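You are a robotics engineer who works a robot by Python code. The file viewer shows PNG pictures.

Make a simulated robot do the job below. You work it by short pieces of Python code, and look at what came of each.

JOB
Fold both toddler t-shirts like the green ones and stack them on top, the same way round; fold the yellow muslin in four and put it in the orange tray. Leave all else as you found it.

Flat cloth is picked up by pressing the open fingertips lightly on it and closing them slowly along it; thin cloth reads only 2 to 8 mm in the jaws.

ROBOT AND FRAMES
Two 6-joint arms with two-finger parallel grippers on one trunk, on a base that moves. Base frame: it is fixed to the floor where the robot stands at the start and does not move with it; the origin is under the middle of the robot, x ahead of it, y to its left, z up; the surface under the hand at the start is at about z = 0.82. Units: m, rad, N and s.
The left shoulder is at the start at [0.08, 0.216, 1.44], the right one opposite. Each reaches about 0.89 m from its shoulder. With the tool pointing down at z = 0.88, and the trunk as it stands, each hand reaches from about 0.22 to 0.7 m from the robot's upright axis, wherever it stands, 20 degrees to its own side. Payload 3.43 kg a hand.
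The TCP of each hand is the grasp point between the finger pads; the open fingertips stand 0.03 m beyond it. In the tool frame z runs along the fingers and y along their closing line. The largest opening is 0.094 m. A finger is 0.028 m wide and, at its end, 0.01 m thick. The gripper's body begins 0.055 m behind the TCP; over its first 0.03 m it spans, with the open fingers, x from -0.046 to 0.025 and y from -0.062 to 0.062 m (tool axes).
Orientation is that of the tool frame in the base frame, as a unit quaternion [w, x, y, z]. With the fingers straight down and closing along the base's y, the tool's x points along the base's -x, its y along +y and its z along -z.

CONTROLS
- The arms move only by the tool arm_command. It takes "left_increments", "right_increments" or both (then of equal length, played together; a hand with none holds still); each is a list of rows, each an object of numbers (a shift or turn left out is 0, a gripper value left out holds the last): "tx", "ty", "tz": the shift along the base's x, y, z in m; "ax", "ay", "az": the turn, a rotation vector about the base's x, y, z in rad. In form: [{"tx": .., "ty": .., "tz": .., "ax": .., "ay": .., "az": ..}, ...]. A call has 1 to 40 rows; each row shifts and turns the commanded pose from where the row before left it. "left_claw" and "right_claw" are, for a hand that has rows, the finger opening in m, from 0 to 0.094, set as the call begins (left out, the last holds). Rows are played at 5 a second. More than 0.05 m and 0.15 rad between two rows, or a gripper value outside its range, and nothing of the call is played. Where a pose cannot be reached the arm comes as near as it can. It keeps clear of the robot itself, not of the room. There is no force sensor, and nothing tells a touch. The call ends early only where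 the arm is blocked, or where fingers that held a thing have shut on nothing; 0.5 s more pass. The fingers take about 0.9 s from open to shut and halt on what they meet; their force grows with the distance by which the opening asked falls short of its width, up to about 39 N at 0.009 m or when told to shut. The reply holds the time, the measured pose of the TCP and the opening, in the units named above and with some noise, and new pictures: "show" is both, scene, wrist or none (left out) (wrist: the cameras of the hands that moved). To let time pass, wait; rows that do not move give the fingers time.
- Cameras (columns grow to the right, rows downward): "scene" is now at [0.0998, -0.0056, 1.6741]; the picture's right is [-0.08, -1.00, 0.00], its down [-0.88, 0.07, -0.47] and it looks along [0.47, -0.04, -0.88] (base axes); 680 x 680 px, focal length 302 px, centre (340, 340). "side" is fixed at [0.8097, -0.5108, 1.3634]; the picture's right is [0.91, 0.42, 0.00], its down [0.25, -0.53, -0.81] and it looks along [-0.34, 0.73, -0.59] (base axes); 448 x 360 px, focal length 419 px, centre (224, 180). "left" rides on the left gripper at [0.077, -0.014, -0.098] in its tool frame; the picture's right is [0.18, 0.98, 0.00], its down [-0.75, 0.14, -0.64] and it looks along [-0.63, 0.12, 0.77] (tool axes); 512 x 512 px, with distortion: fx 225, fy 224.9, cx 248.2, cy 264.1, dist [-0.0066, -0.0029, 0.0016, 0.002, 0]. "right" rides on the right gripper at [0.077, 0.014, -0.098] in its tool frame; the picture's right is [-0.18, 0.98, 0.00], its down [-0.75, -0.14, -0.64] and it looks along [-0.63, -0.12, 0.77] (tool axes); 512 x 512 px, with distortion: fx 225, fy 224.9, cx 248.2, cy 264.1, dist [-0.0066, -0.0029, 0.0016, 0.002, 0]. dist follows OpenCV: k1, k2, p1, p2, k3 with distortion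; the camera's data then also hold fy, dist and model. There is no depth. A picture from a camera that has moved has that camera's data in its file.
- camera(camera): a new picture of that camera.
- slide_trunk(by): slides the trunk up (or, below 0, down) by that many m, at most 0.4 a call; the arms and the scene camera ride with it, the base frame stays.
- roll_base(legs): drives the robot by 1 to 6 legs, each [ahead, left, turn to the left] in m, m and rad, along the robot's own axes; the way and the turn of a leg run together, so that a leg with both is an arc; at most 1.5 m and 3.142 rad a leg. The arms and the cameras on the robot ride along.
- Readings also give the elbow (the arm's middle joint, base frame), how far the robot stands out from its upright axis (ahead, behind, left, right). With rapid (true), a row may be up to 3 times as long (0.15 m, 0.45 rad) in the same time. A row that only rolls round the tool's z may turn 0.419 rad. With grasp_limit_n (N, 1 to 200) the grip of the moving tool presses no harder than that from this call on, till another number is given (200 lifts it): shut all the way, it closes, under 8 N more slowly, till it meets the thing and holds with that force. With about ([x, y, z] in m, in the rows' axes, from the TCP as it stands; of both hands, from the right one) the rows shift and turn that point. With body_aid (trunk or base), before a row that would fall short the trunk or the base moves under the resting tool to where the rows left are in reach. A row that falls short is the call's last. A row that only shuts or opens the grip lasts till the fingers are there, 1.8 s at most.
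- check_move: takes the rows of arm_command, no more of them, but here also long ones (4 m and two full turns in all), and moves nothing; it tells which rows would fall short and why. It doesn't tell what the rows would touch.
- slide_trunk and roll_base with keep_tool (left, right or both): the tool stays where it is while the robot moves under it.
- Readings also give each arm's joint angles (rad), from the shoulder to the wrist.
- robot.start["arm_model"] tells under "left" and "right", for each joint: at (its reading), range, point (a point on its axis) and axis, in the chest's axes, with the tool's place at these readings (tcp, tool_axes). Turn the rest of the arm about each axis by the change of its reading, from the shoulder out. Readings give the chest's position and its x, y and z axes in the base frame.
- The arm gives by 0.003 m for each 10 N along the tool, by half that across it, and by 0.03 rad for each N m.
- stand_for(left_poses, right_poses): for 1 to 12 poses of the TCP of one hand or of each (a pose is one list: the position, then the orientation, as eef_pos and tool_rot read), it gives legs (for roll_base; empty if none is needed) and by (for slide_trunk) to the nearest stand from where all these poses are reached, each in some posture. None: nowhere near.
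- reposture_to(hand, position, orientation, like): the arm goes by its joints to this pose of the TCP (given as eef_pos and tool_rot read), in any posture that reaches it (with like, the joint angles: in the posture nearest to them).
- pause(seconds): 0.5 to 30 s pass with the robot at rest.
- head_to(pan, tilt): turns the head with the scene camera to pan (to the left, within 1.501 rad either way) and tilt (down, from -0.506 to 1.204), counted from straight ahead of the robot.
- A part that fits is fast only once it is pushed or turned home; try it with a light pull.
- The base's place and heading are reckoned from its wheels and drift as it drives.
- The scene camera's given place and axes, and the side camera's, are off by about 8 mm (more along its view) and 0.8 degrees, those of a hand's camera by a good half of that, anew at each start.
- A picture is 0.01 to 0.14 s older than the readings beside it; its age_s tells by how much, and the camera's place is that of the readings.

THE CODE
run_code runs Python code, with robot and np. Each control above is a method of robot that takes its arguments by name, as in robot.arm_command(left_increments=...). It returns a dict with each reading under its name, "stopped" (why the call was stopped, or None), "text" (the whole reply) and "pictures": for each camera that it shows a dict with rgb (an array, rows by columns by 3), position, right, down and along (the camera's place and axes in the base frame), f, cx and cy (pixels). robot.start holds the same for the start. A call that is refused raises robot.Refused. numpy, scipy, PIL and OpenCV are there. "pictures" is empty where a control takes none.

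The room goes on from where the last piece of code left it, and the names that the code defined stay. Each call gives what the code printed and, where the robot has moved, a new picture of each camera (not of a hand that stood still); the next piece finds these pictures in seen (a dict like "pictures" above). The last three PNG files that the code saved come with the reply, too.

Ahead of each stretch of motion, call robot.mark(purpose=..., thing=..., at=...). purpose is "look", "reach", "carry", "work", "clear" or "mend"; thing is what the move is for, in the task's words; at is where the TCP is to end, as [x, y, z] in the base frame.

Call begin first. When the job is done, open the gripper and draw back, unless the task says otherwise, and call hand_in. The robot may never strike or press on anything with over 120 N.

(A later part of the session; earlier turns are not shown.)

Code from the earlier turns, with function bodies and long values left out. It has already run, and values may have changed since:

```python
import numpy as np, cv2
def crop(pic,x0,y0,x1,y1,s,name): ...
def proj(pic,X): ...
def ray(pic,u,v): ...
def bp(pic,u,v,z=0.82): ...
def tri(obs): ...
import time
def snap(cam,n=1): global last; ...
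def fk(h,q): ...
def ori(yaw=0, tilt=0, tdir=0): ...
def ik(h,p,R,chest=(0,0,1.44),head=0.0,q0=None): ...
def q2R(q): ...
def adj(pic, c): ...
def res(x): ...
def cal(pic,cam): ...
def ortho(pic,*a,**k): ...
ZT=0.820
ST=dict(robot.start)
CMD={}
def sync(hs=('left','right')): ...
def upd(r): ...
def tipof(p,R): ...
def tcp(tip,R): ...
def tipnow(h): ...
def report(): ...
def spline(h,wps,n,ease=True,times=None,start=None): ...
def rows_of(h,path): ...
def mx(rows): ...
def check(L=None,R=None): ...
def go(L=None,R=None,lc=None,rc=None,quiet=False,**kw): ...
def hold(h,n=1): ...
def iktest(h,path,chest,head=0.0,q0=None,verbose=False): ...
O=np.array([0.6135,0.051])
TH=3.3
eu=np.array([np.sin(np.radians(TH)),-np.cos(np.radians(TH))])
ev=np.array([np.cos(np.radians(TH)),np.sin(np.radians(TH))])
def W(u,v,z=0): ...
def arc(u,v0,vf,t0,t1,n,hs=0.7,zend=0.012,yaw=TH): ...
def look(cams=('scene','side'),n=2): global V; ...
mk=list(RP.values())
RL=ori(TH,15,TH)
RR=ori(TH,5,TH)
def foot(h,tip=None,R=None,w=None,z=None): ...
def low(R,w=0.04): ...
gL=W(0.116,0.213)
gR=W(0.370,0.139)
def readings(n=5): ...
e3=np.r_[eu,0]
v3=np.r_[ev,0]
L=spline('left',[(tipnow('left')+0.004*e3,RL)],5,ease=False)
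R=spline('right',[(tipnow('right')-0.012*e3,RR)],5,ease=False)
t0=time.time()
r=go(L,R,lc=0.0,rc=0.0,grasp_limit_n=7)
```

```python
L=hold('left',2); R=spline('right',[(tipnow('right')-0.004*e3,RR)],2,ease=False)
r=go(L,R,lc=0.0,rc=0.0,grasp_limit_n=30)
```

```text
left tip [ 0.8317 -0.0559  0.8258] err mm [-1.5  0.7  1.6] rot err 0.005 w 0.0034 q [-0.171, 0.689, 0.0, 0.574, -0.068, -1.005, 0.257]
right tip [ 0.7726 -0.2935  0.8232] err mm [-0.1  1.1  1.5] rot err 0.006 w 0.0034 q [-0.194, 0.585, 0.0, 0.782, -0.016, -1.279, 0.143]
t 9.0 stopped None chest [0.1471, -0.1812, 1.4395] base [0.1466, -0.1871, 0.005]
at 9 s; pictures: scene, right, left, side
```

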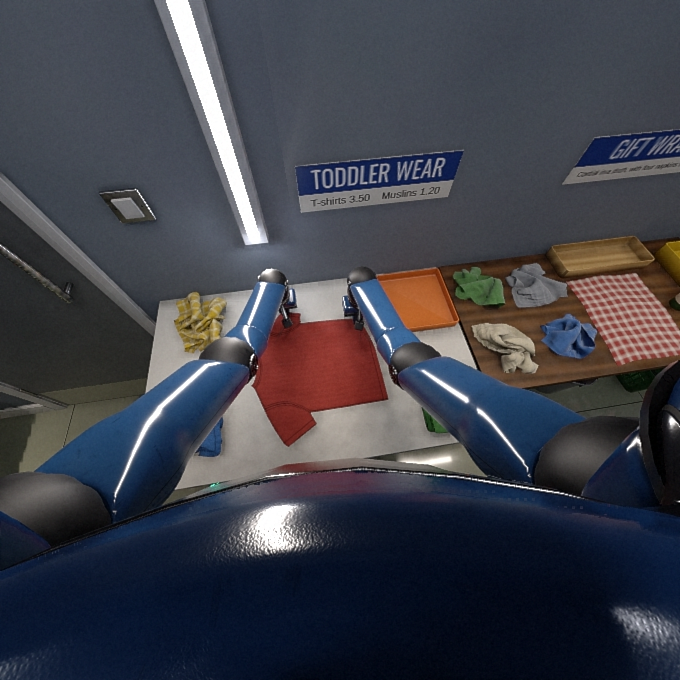

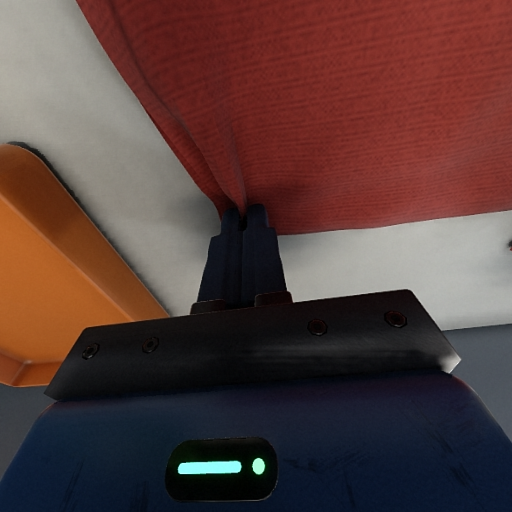

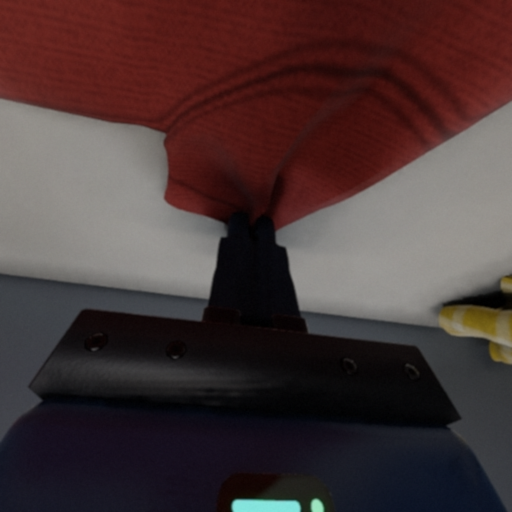

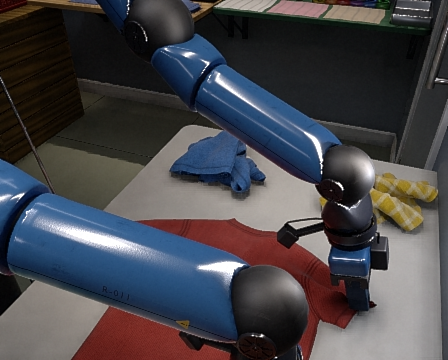

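```python
look(('scene','side'))
ortho(V['scene'],'a.png',xr=(0.33,0.93),yr=(-0.45,0.15),z=0.823,res=0.0007,marks=mk); ortho(V['side'],'b.png',xr=(0.33,0.93),yr=(-0.45,0.15),z=0.823,res=0.0007,marks=mk)
```

```text
at 9 s; pictures: a.png, b.png
```

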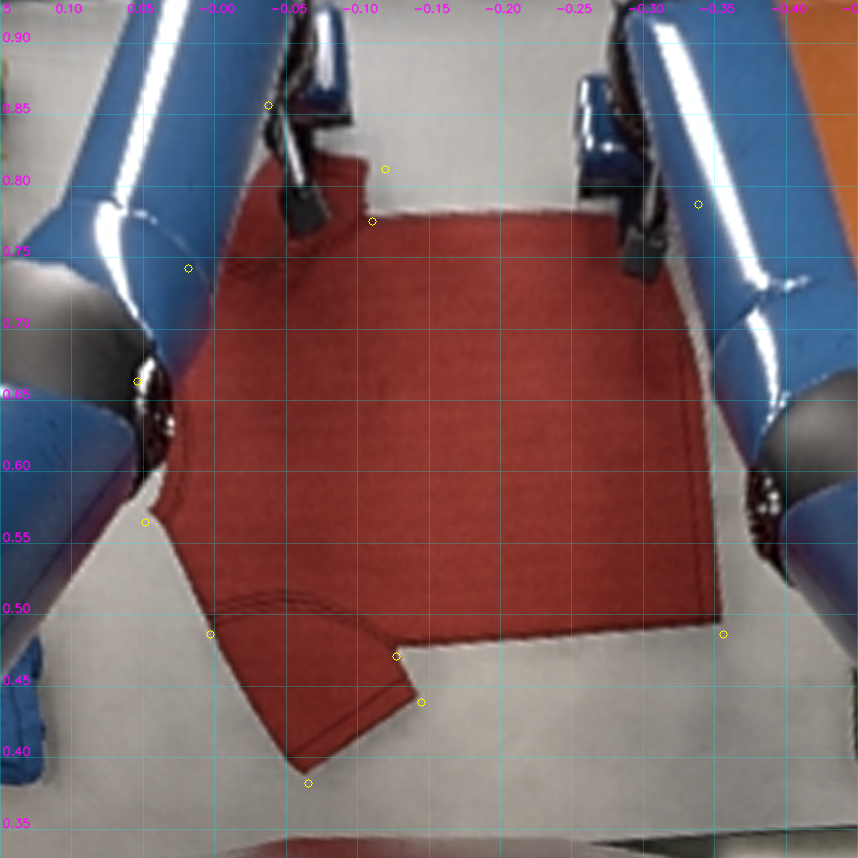

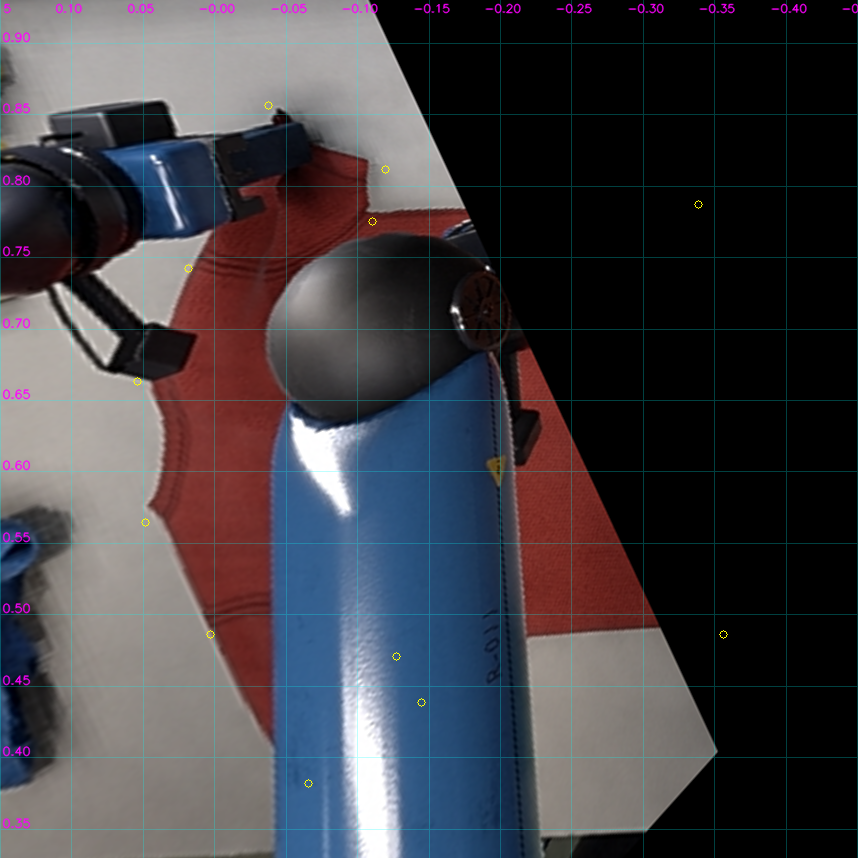

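```python
def uv(p): d=np.array(p[:2])-O; return np.array([d@eu,d@ev,(p[2]-ZT) if len(p)>2 else 0])
def arc2(h,vend,zend,H,t1,n,yaw=TH,uend=None,t0=0):
    u0,v0,z0=uv(tipnow(h)); uend=u0 if uend is None else uend; out=[]
    s=np.arange(1,n+1)/n; s=0.6*s+0.4*(0.5-0.5*np.cos(np.pi*s))
    for f in s:
        a=np.pi*f; t=t0+(t1-t0)*min(1,f*1.25)
        out.append((W(u0+(uend-u0)*f,(v0+vend)/2+(v0-vend)/2*np.cos(a),z0+(zend-z0)*f+H*np.sin(a)),ori(yaw,t,yaw)))
    return out
L=arc2('left',-0.015,0.028,0.085,44,18,t0=15); R=arc2('right',0.052,0.026,0.032,44,18,t0=5)
check(L,R)
r=go(L,R)
look(('scene','side','left','right'))
ortho(V['scene'],'a.png',xr=(0.33,0.93),yr=(-0.45,0.15),z=0.823,res=0.0007,marks=mk)
```

```text
{'left_increments': (np.float64(0.025), np.float64(0.043)), 'right_increments': (np.float64(0.011), np.float64(0.058))}
every row is in reach
left tip [ 0.6042 -0.0692  0.8487] err mm [-1.2  0.4  0.6] rot err 0.003 w 0.0034 q [-0.49, -0.298, 0.0, 1.782, -0.501, -0.857, 0.756]
right tip [ 0.6853 -0.2984  0.847 ] err mm [-0.5  1.   0.9] rot err 0.003 w 0.0034 q [-0.293, -0.12, 0.0, 1.621, -0.237, -0.757, 0.342]
t 13.1 stopped None chest [0.148, -0.181, 1.4395] base [0.1466, -0.1871, 0.005]
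at 13 s; pictures: scene, right, left, side, a.png
```

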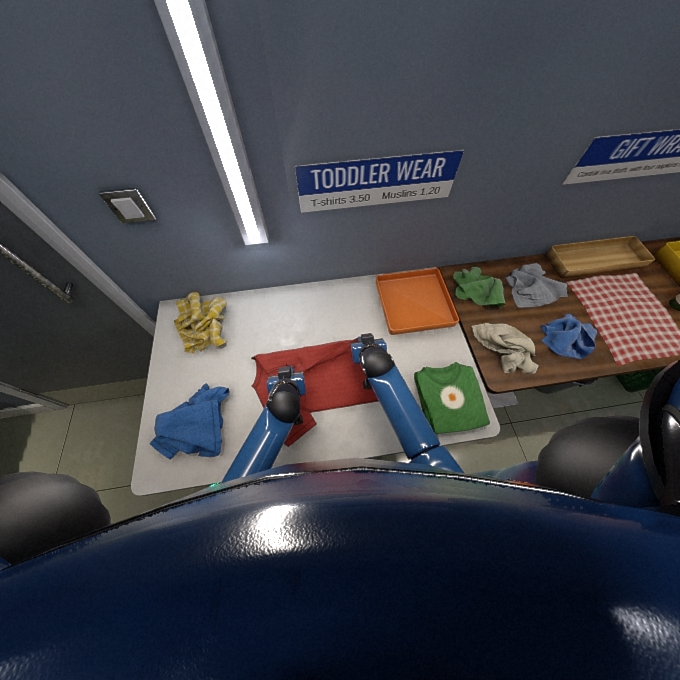

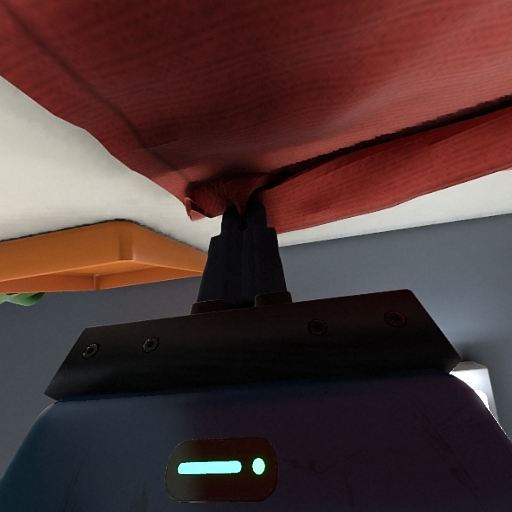

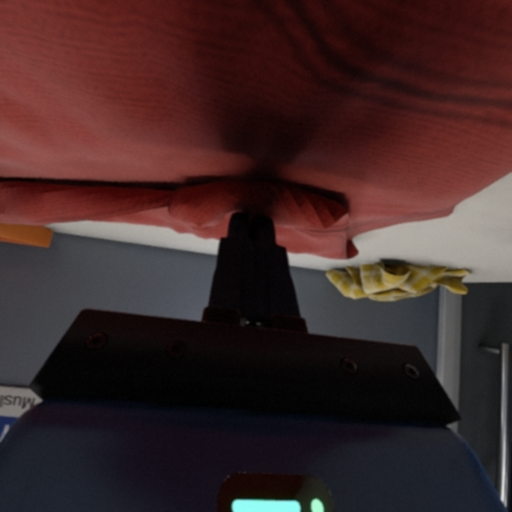

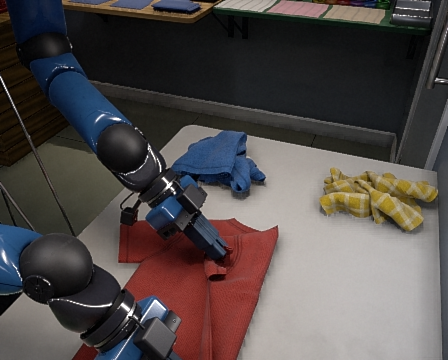

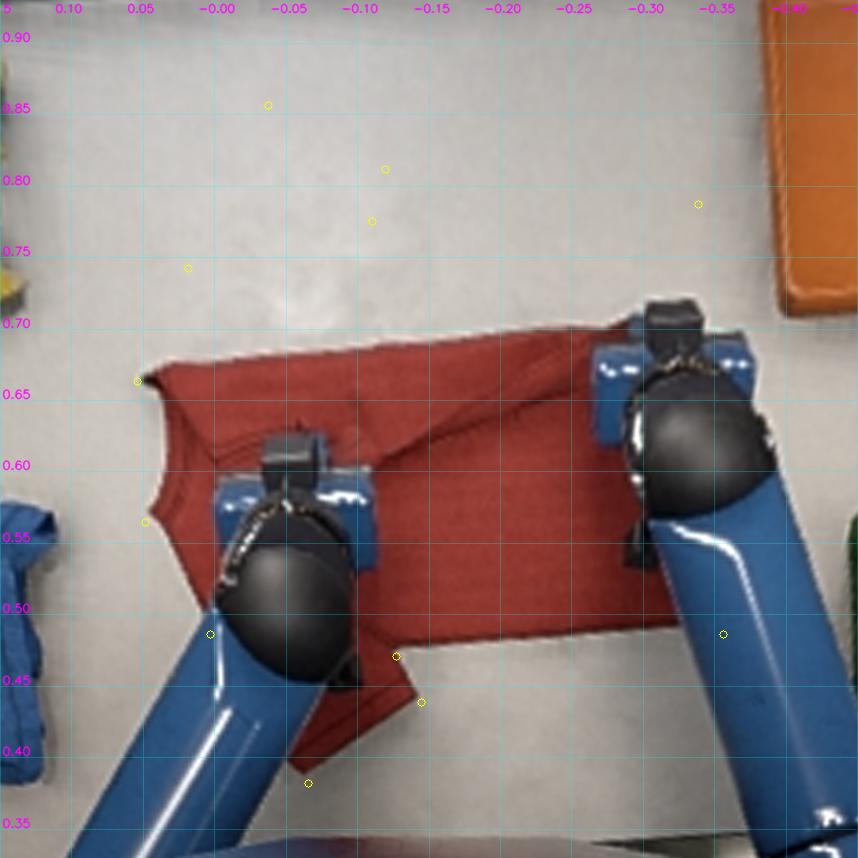

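```python
crop(V['side'],130,190,310,360,6,'a.png'); crop(V['right'],120,100,512,280,3,'b.png'); crop(V['left'],60,130,420,300,3.2,'c.png')
```

```text
at 13 s; pictures: a.png, b.png, c.png
```

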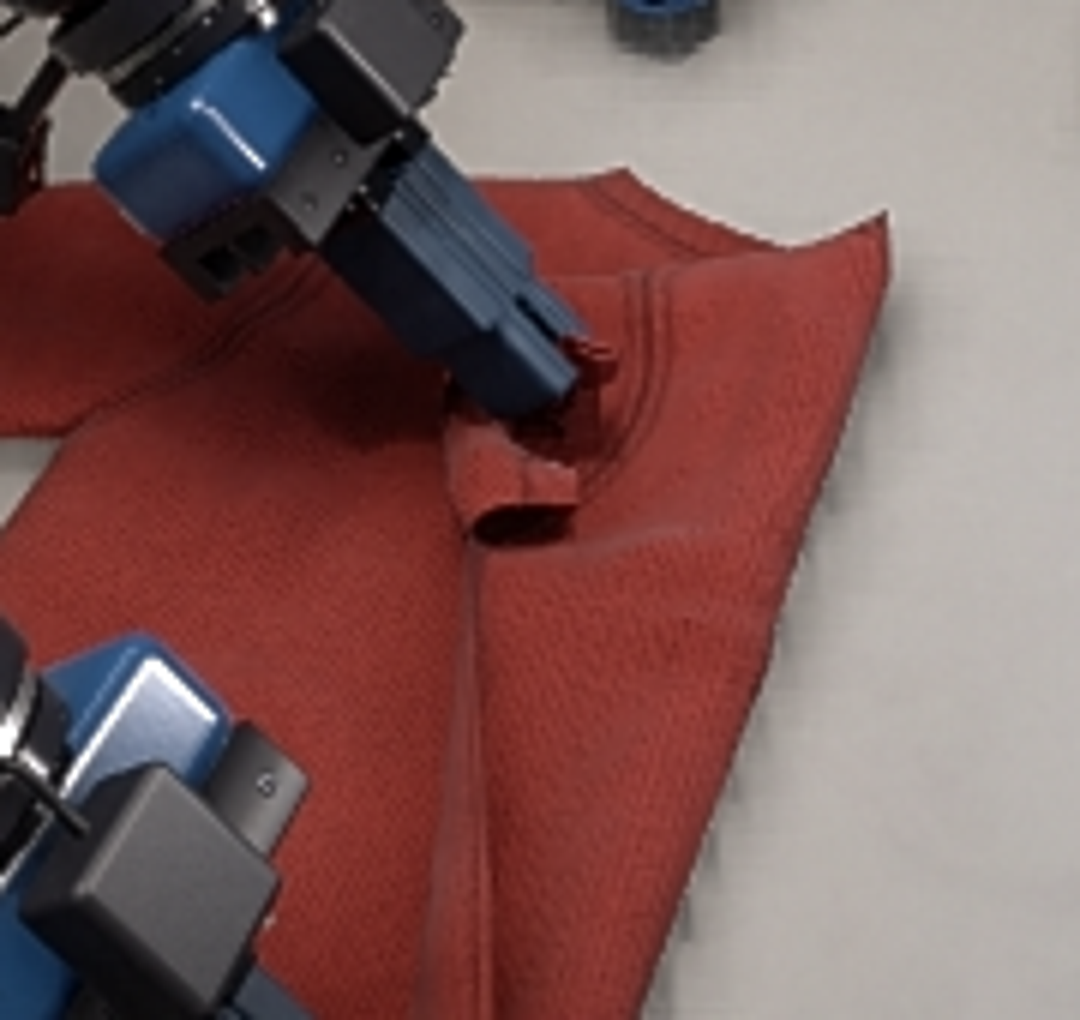

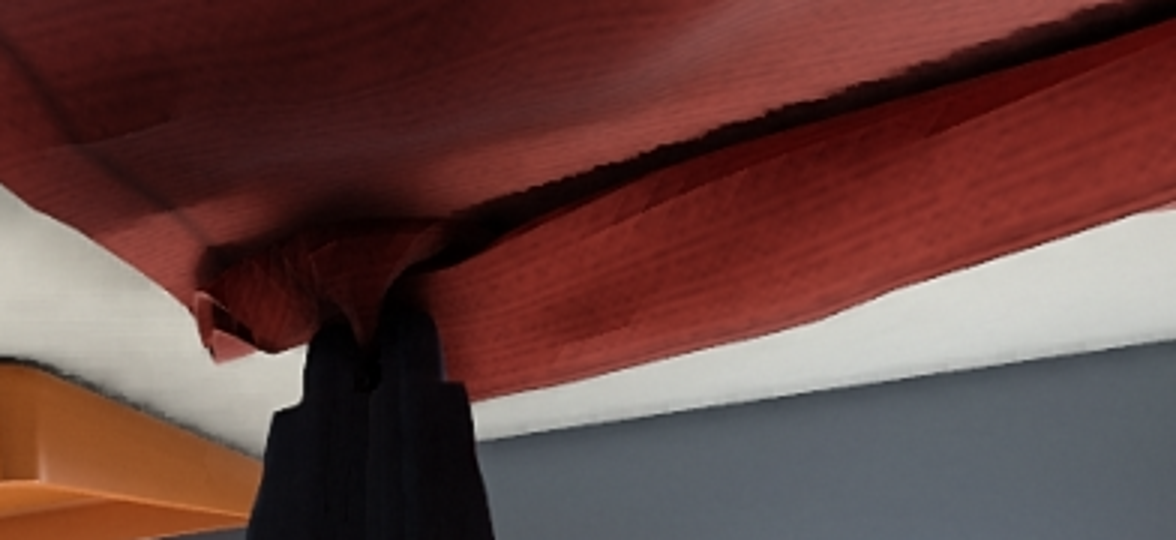

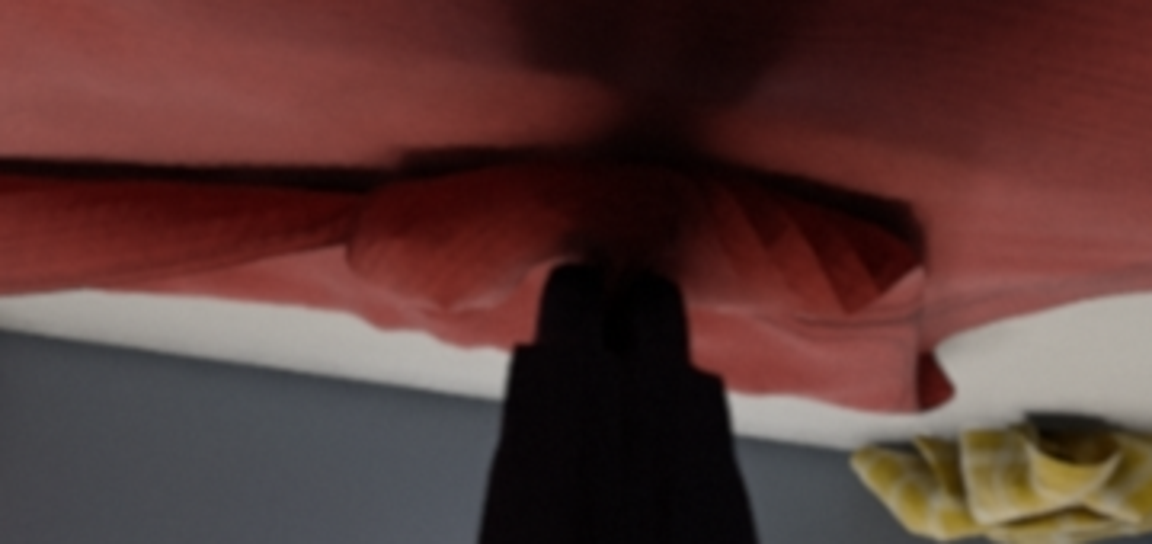

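```python
robot.mark(purpose='mend',thing='red toddler t-shirt, far fold line',at=W(0.12,0.0,0.08).tolist())
uL=uv(tipnow('left'))[0]; uR=uv(tipnow('right'))[0]
L=spline('left',[(W(uL,0.02,0.075),ori(TH,58,TH)),(W(uL,0.052,0.097),ori(TH,72,TH))],8)
R=spline('right',[(W(uR,0.074,0.042),ori(TH,60,TH))],8)
check(L,R)
r=go(L,R)
def view(cams=('scene','side'),xr=(0.33,0.93),yr=(-0.45,0.15),z=0.823,res=0.0007,marks=None):
    look(cams); ortho(V['scene'],'a.png',xr=xr,yr=yr,z=z,res=res,marks=marks)
view(); crop(V['side'],130,170,320,360,5,'b.png')
```

```text
{'left_increments': (np.float64(0.014), np.float64(0.079)), 'right_increments': (np.float64(0.003), np.float64(0.043))}
every row is in reach
left tip [ 0.6714 -0.0653  0.9173] err mm [-0.9  0.7  0.3] rot err 0.004 w 0.0034 q [-0.471, -0.265, 0.0, 1.667, -1.237, -0.529, 1.37]
right tip [ 0.7072 -0.2969  0.8624] err mm [-0.6  1.2  0.3] rot err 0.006 w 0.0034 q [-0.309, -0.145, 0.0, 1.525, -0.579, -0.405, 0.674]
t 15.2 stopped None chest [0.148, -0.1811, 1.4395] base [0.1466, -0.1871, 0.005]
at 15 s; pictures: scene, right, left, side, a.png, b.png
```

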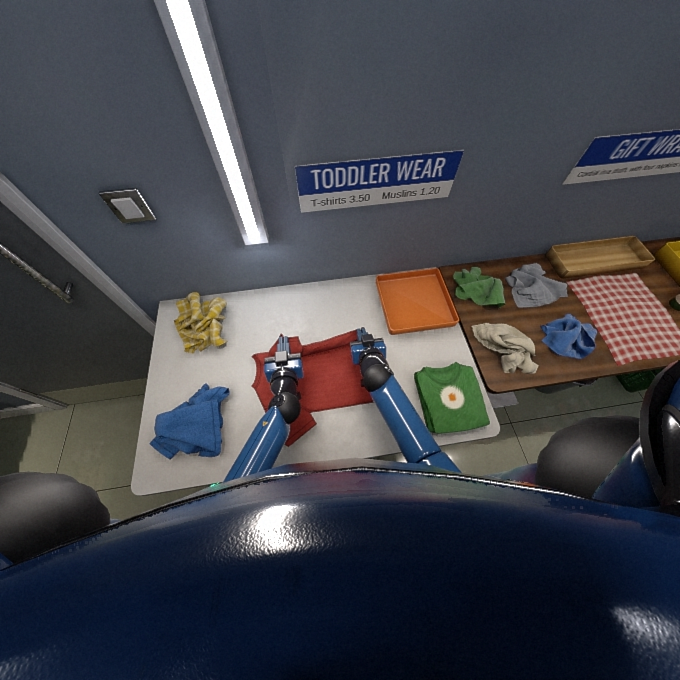

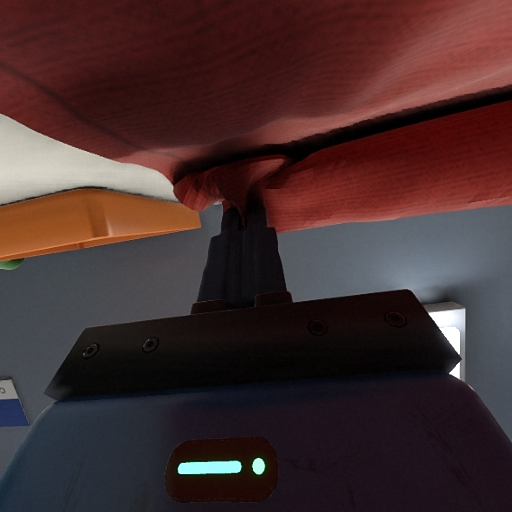

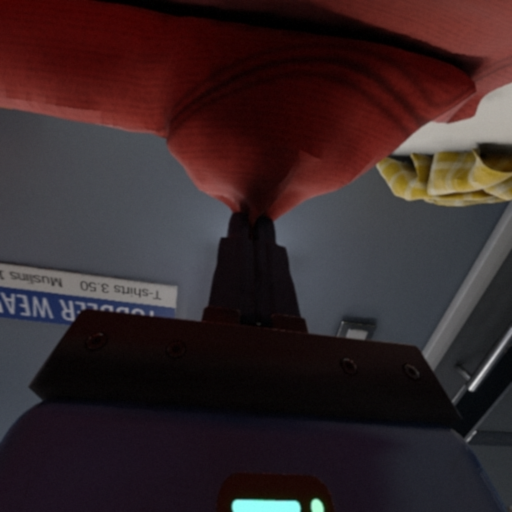

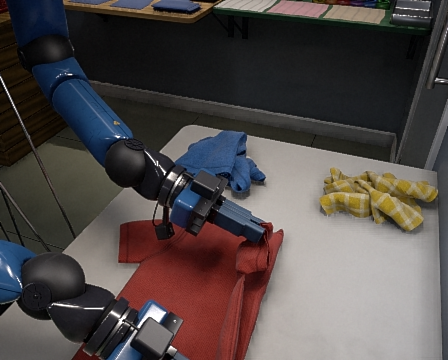

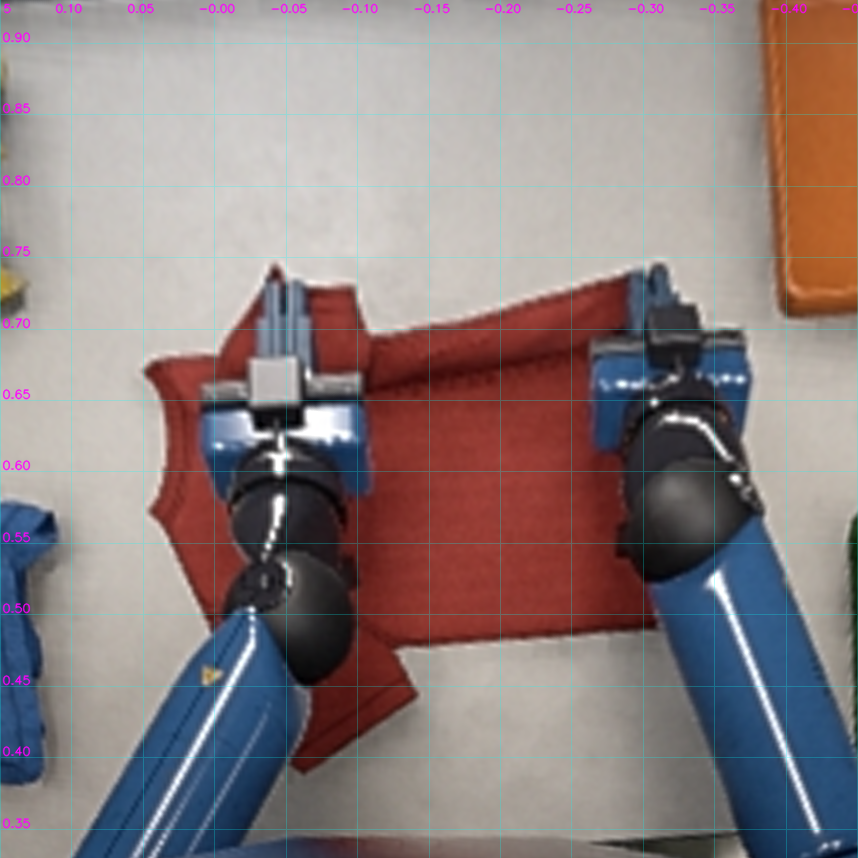

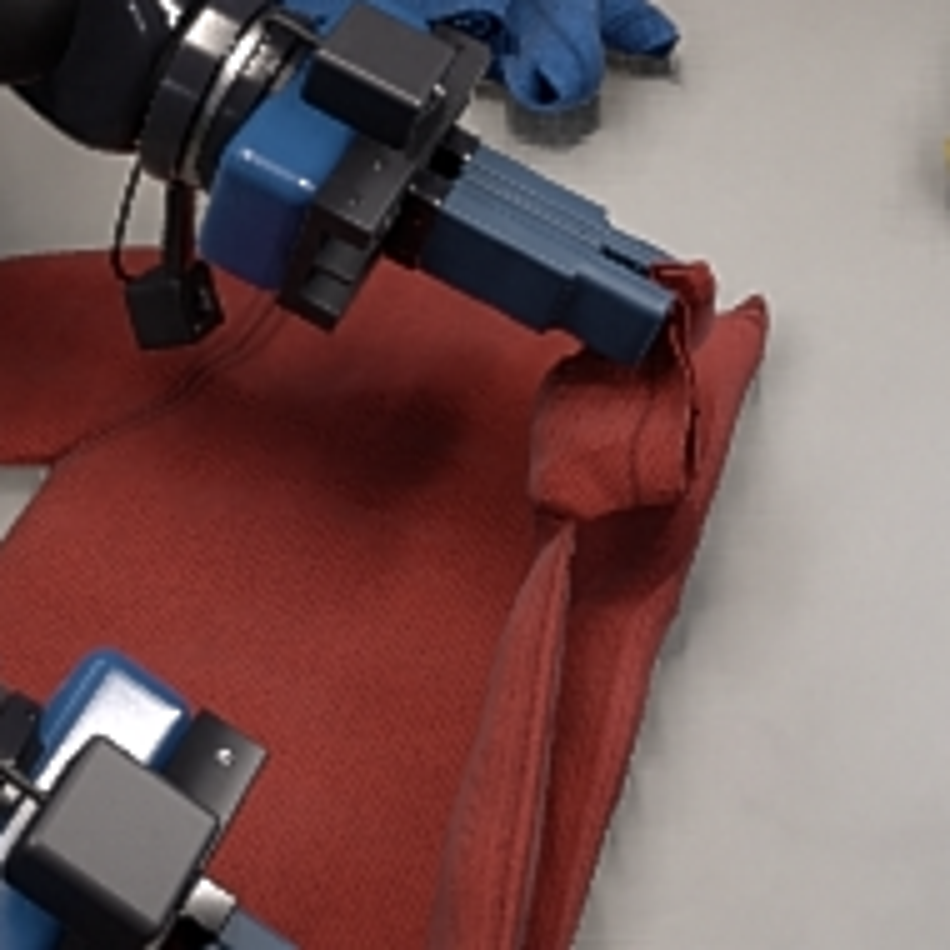

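```python
robot.mark(purpose='mend',thing='red toddler t-shirt, far hem corner',at=W(0.354,0.14,0.03).tolist())
RR=ori(TH,5,TH)
L=spline('left',[(W(uL,0.115,0.098),ori(TH,62,TH)),(W(uL,0.182,0.055),ori(TH,45,TH))],9)
R=spline('right',[(W(uR,0.112,0.036),ori(TH,32,TH)),(W(uR,0.136,0.014),ori(TH,10,TH)),(W(uR,0.141,0.002+low(RR)),RR)],9)
check(L,R)
r=go(L,R,quiet=True)
R=spline('right',[(tipnow('right')+0.017*e3,RR)],3,ease=False)
r=go(None,R,rc=0.04)
view(('scene','side','right')); crop(V['side'],130,170,380,360,4,'b.png')
```

```text
{'left_increments': (np.float64(0.019), np.float64(0.07)), 'right_increments': (np.float64(0.013), np.float64(0.135))}
every row is in reach
left tip [ 0.8012 -0.0573  0.8755] err mm [-1.   1.1  0.4] rot err 0.006 w 0.0034 q [-0.244, 0.185, 0.0, 1.347, -0.297, -0.787, 0.426]
right tip [ 0.7751 -0.3104  0.8236] err mm [-0.4  0.9  0.4] rot err 0.005 w 0.0403 q [-0.159, 0.583, 0.0, 0.789, -0.01, -1.288, 0.103]
t 18.5 stopped None chest [0.1481, -0.181, 1.4395] base [0.1466, -0.1871, 0.005]
at 19 s; pictures: scene, right, left, side, a.png, b.png
```

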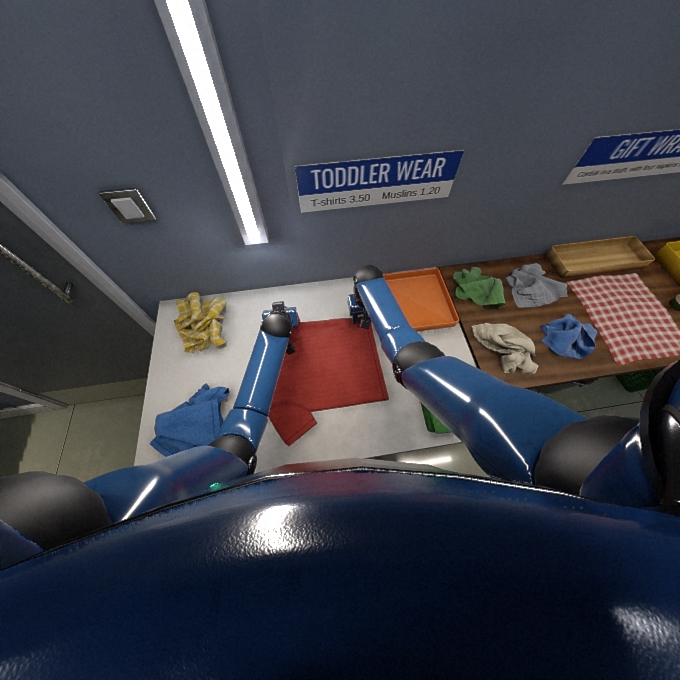

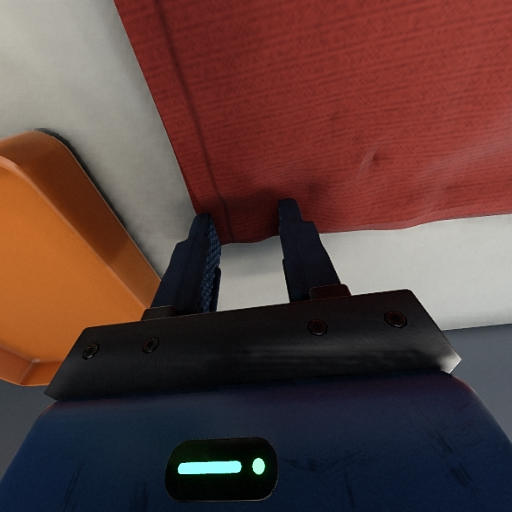

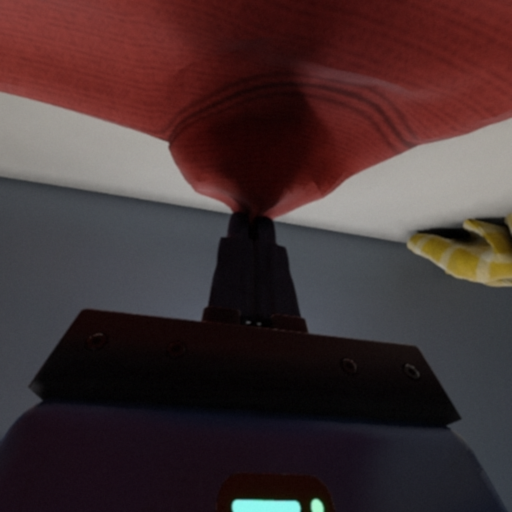

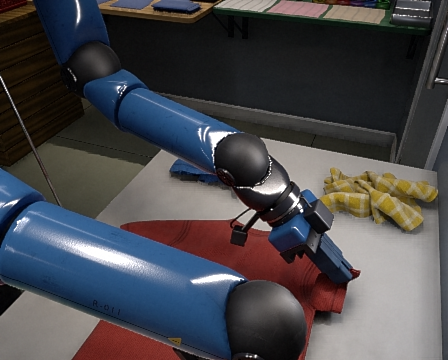

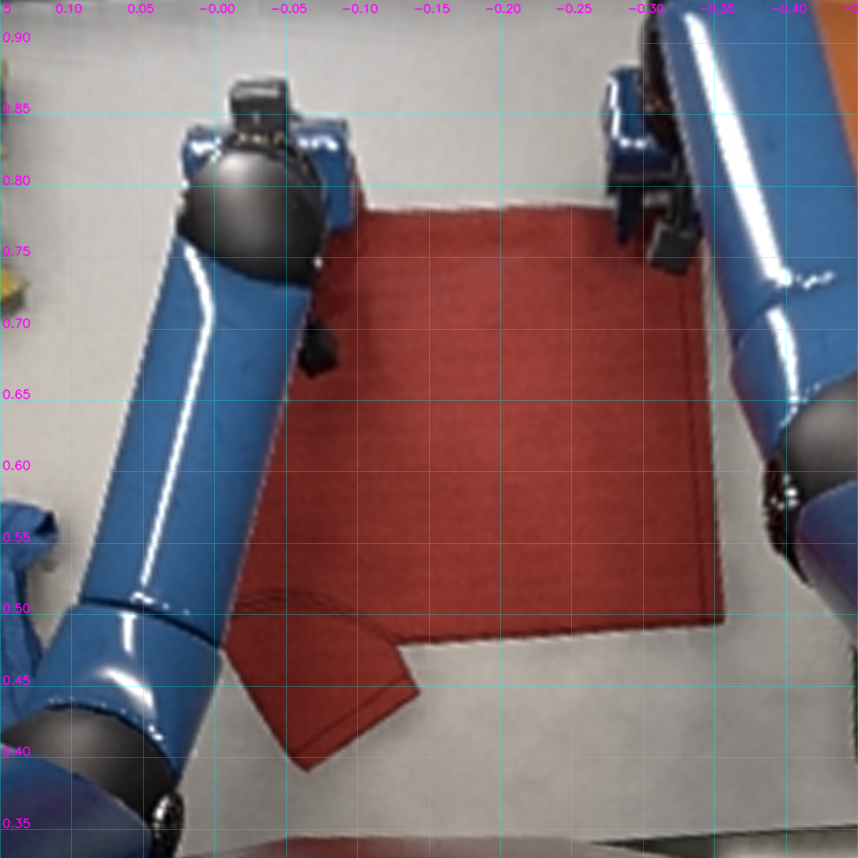

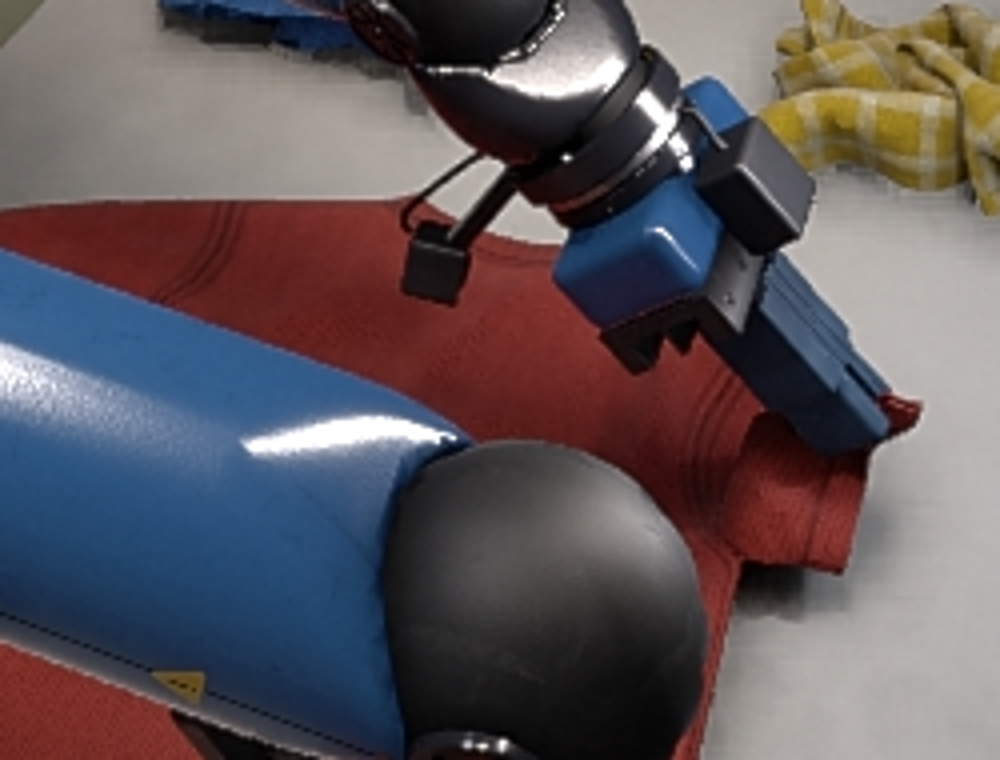

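```python
RRv=ori(TH+90)
g=W(0.381,0.133)
R=spline('right',[(W(0.375,0.135,0.018),ori(TH+15,3,TH)),(g+[0,0,0.018],ori(TH+82)),(g+[0,0,0.006],RRv)],13,times=[0.2,0.85,1.0],ease=False)
check(None,R); print(iktest('right',R+[(g,RRv)],ST['chest position'],verbose=False))
```

```text
{'right_increments': (np.float64(0.008), np.float64(0.139))}
every row is in reach
(np.float64(0.0), array([1.71, 1.51, 0.62, 2.86, 0.61, 1.51]))
at 19 s; pictures: scene, side
```

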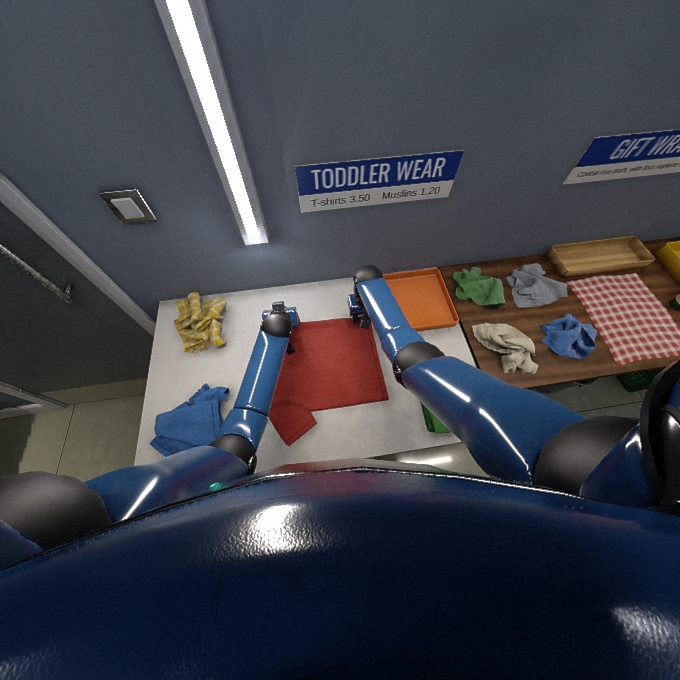

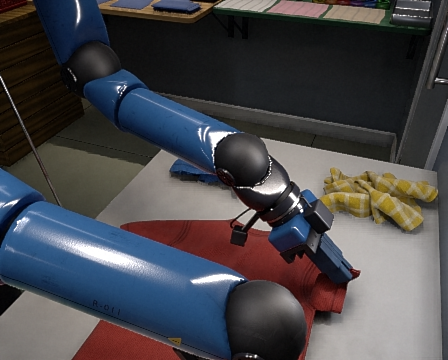

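```python
r=go(None,R,rc=0.034)
def fview(h,name,half=0.09,z=0.823,marks=None):
    p=cal(snap(h,2),h); t=tipnow(h); V[h]=p
    ortho(p,name,xr=(t[0]-half,t[0]+half),yr=(t[1]-half,t[1]+half),z=z,res=half/330,grid=0.02,marks=foot(h) if marks is None else marks)
fview('right','a.png')
```

```text
left tip [ 0.8013 -0.0573  0.8754] err mm [-0.9  1.1  0.3] rot err 0.006 w 0.0034 q [-0.244, 0.185, 0.0, 1.347, -0.297, -0.787, 0.426]
right tip [ 0.7679 -0.3208  0.8261] err mm [-0.3  0.9  0.1] rot err 0.002 w 0.0331 q [-0.138, 0.63, 0.0, 0.716, 0.002, -1.344, -1.491]
t 21.6 stopped None chest [0.1483, -0.181, 1.4395] base [0.1466, -0.1871, 0.005]
at 22 s; pictures: scene, right, side, a.png
```

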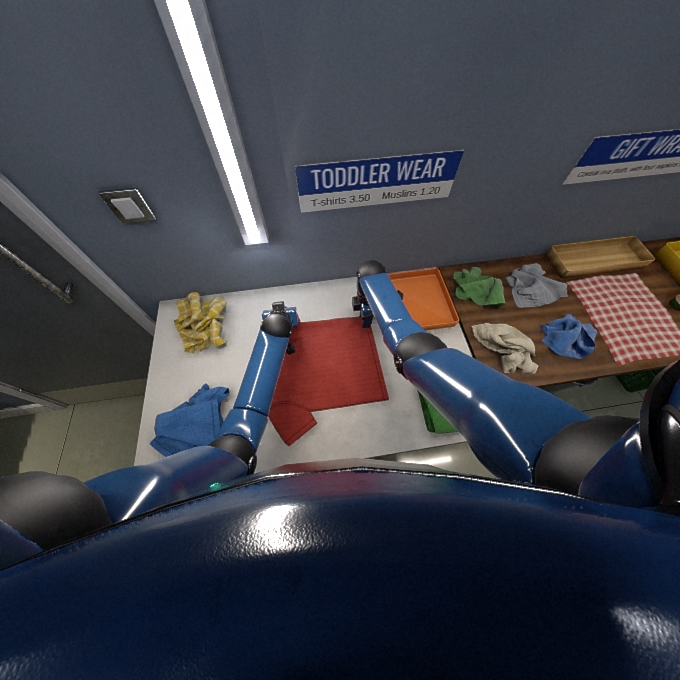

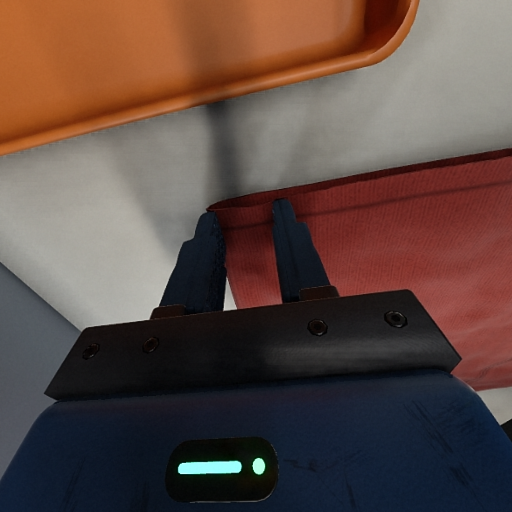

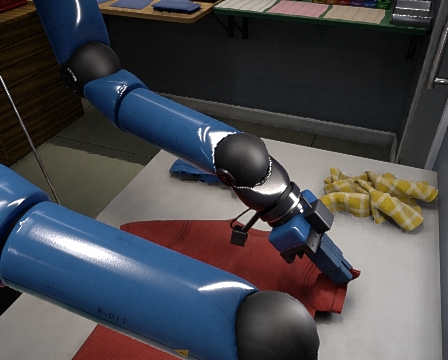

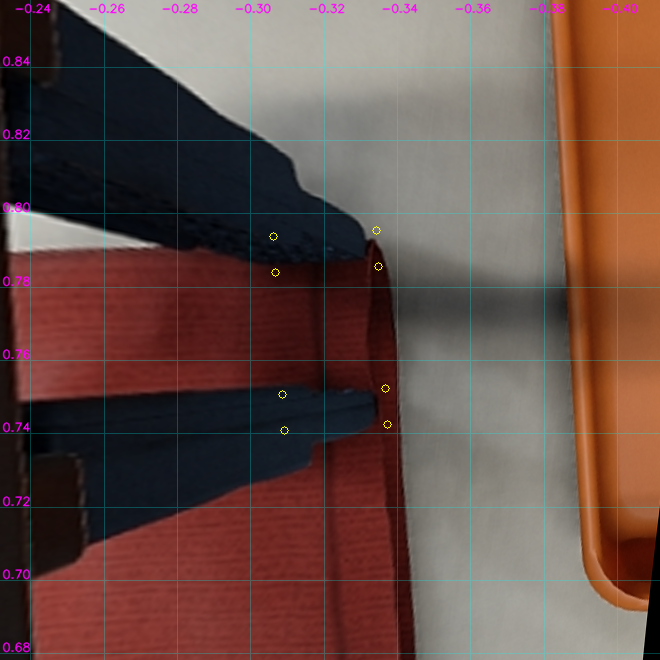

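```python
robot.mark(purpose='work',thing='red toddler t-shirt, far side fold',at=W(0.381,0.07,0.04).tolist())
g=W(0.379,0.134,0.0007)
go(None,spline('right',[(g,RRv)],1))
R=spline('right',[(g-0.014*v3,RRv)],4,ease=False)
r=go(None,R,rc=0.0,grasp_limit_n=20)
crop(snap('right',2),130,120,400,320,4,'a.png')
```

```text
left tip [ 0.8009 -0.0574  0.8757] err mm [-1.3  1.   0.6] rot err 0.006 w 0.0034 q [-0.244, 0.185, 0.0, 1.347, -0.297, -0.785, 0.426]
right tip [ 0.7683 -0.3187  0.8223] err mm [-0.8  1.   1.6] rot err 0.001 w 0.0331 q [-0.143, 0.646, 0.0, 0.674, 0.0, -1.318, -1.484]
t 22.1 stopped None chest [0.1477, -0.181, 1.4396] base [0.1466, -0.1871, 0.005]
left tip [ 0.801  -0.0573  0.8756] err mm [-1.2  1.1  0.5] rot err 0.006 w 0.0034 q [-0.244, 0.185, 0.0, 1.347, -0.297, -0.787, 0.426]
right tip [ 0.7546 -0.3193  0.8224] err mm [-0.6  1.2  1.7] rot err 0.003 w 0.0049 q [-0.145, 0.572, 0.0, 0.805, 0.0, -1.375, -1.482]
t 23.5 stopped None chest [0.1478, -0.181, 1.4395] base [0.1466, -0.1871, 0.005]
at 23 s; pictures: scene, right, side, a.png
```

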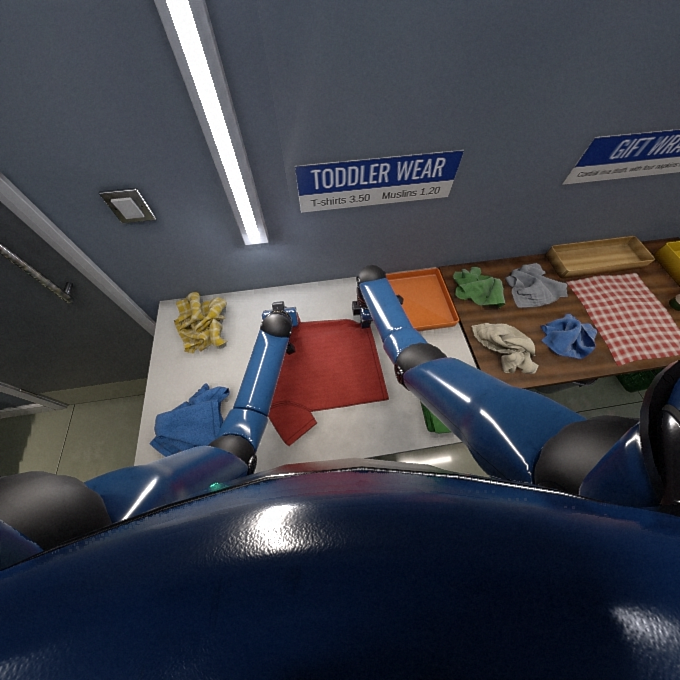

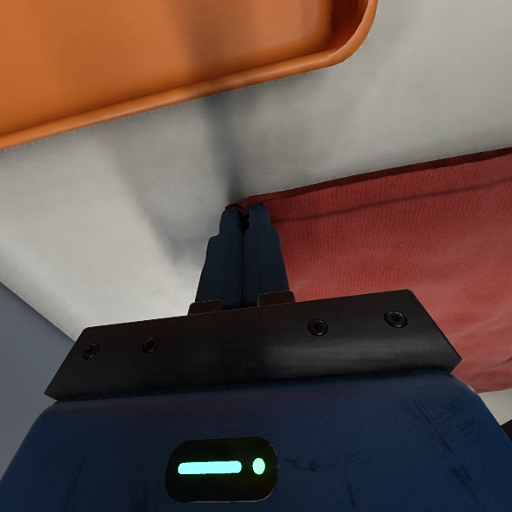

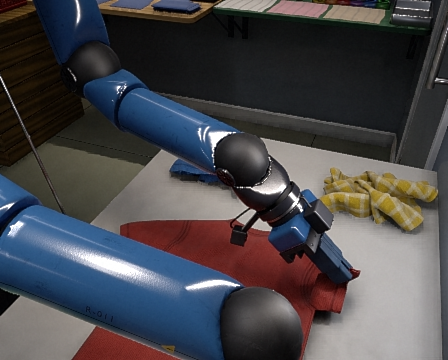

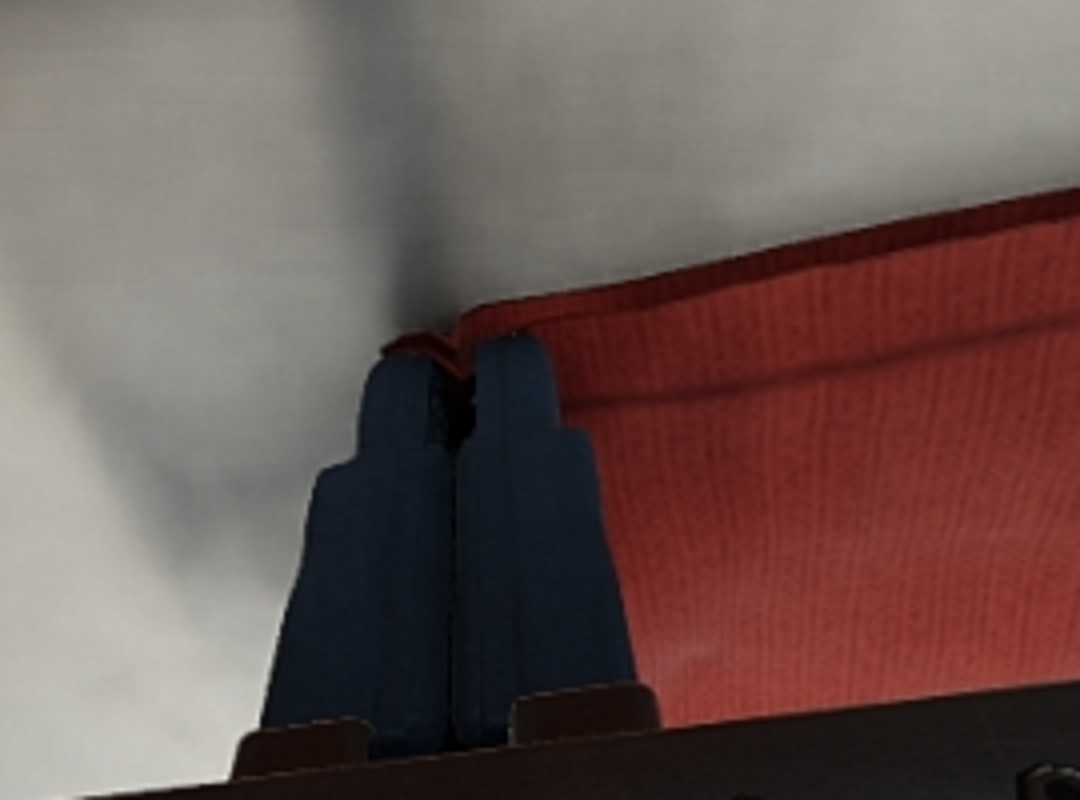

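```python
uR=uv(tipnow('right'))[0]
L=spline('left',[(W(uL,0.145,0.095),ori(TH,62,TH)),(W(uL,0.09,0.113),ori(TH,78,TH)),(W(uL,0.035,0.090),ori(TH,80,TH))],12,times=[0.3,0.62,1])
R=spline('right',[(W(uR,0.114,0.018),ori(TH+90,14,TH)),(W(uR,0.096,0.032),ori(TH+90,36,TH)),(W(uR,0.072,0.027),ori(TH+90,55,TH))],12,times=[0.3,0.62,1])
check(L,R)
r=go(L,R)
view(('scene','side','right')); crop(V['side'],130,170,320,360,5,'b.png')
```

```text
{'left_increments': (np.float64(0.02), np.float64(0.091)), 'right_increments': (np.float64(0.011), np.float64(0.125))}
every row is in reach
left tip [ 0.654  -0.0663  0.9105] err mm [-1.4  0.6  0.6] rot err 0.005 w 0.0034 q [-0.527, -0.284, 0.0, 1.555, -1.709, -0.578, 1.854]
right tip [ 0.7062 -0.3222  0.8471] err mm [-1.1  1.  -0. ] rot err 0.005 w 0.0038 q [-0.22, -0.138, 0.0, 1.524, -0.316, -0.447, -1.192]
t 26.5 stopped None chest [0.1477, -0.1811, 1.4395] base [0.1466, -0.1871, 0.005]
at 27 s; pictures: scene, right, left, side, a.png, b.png
```

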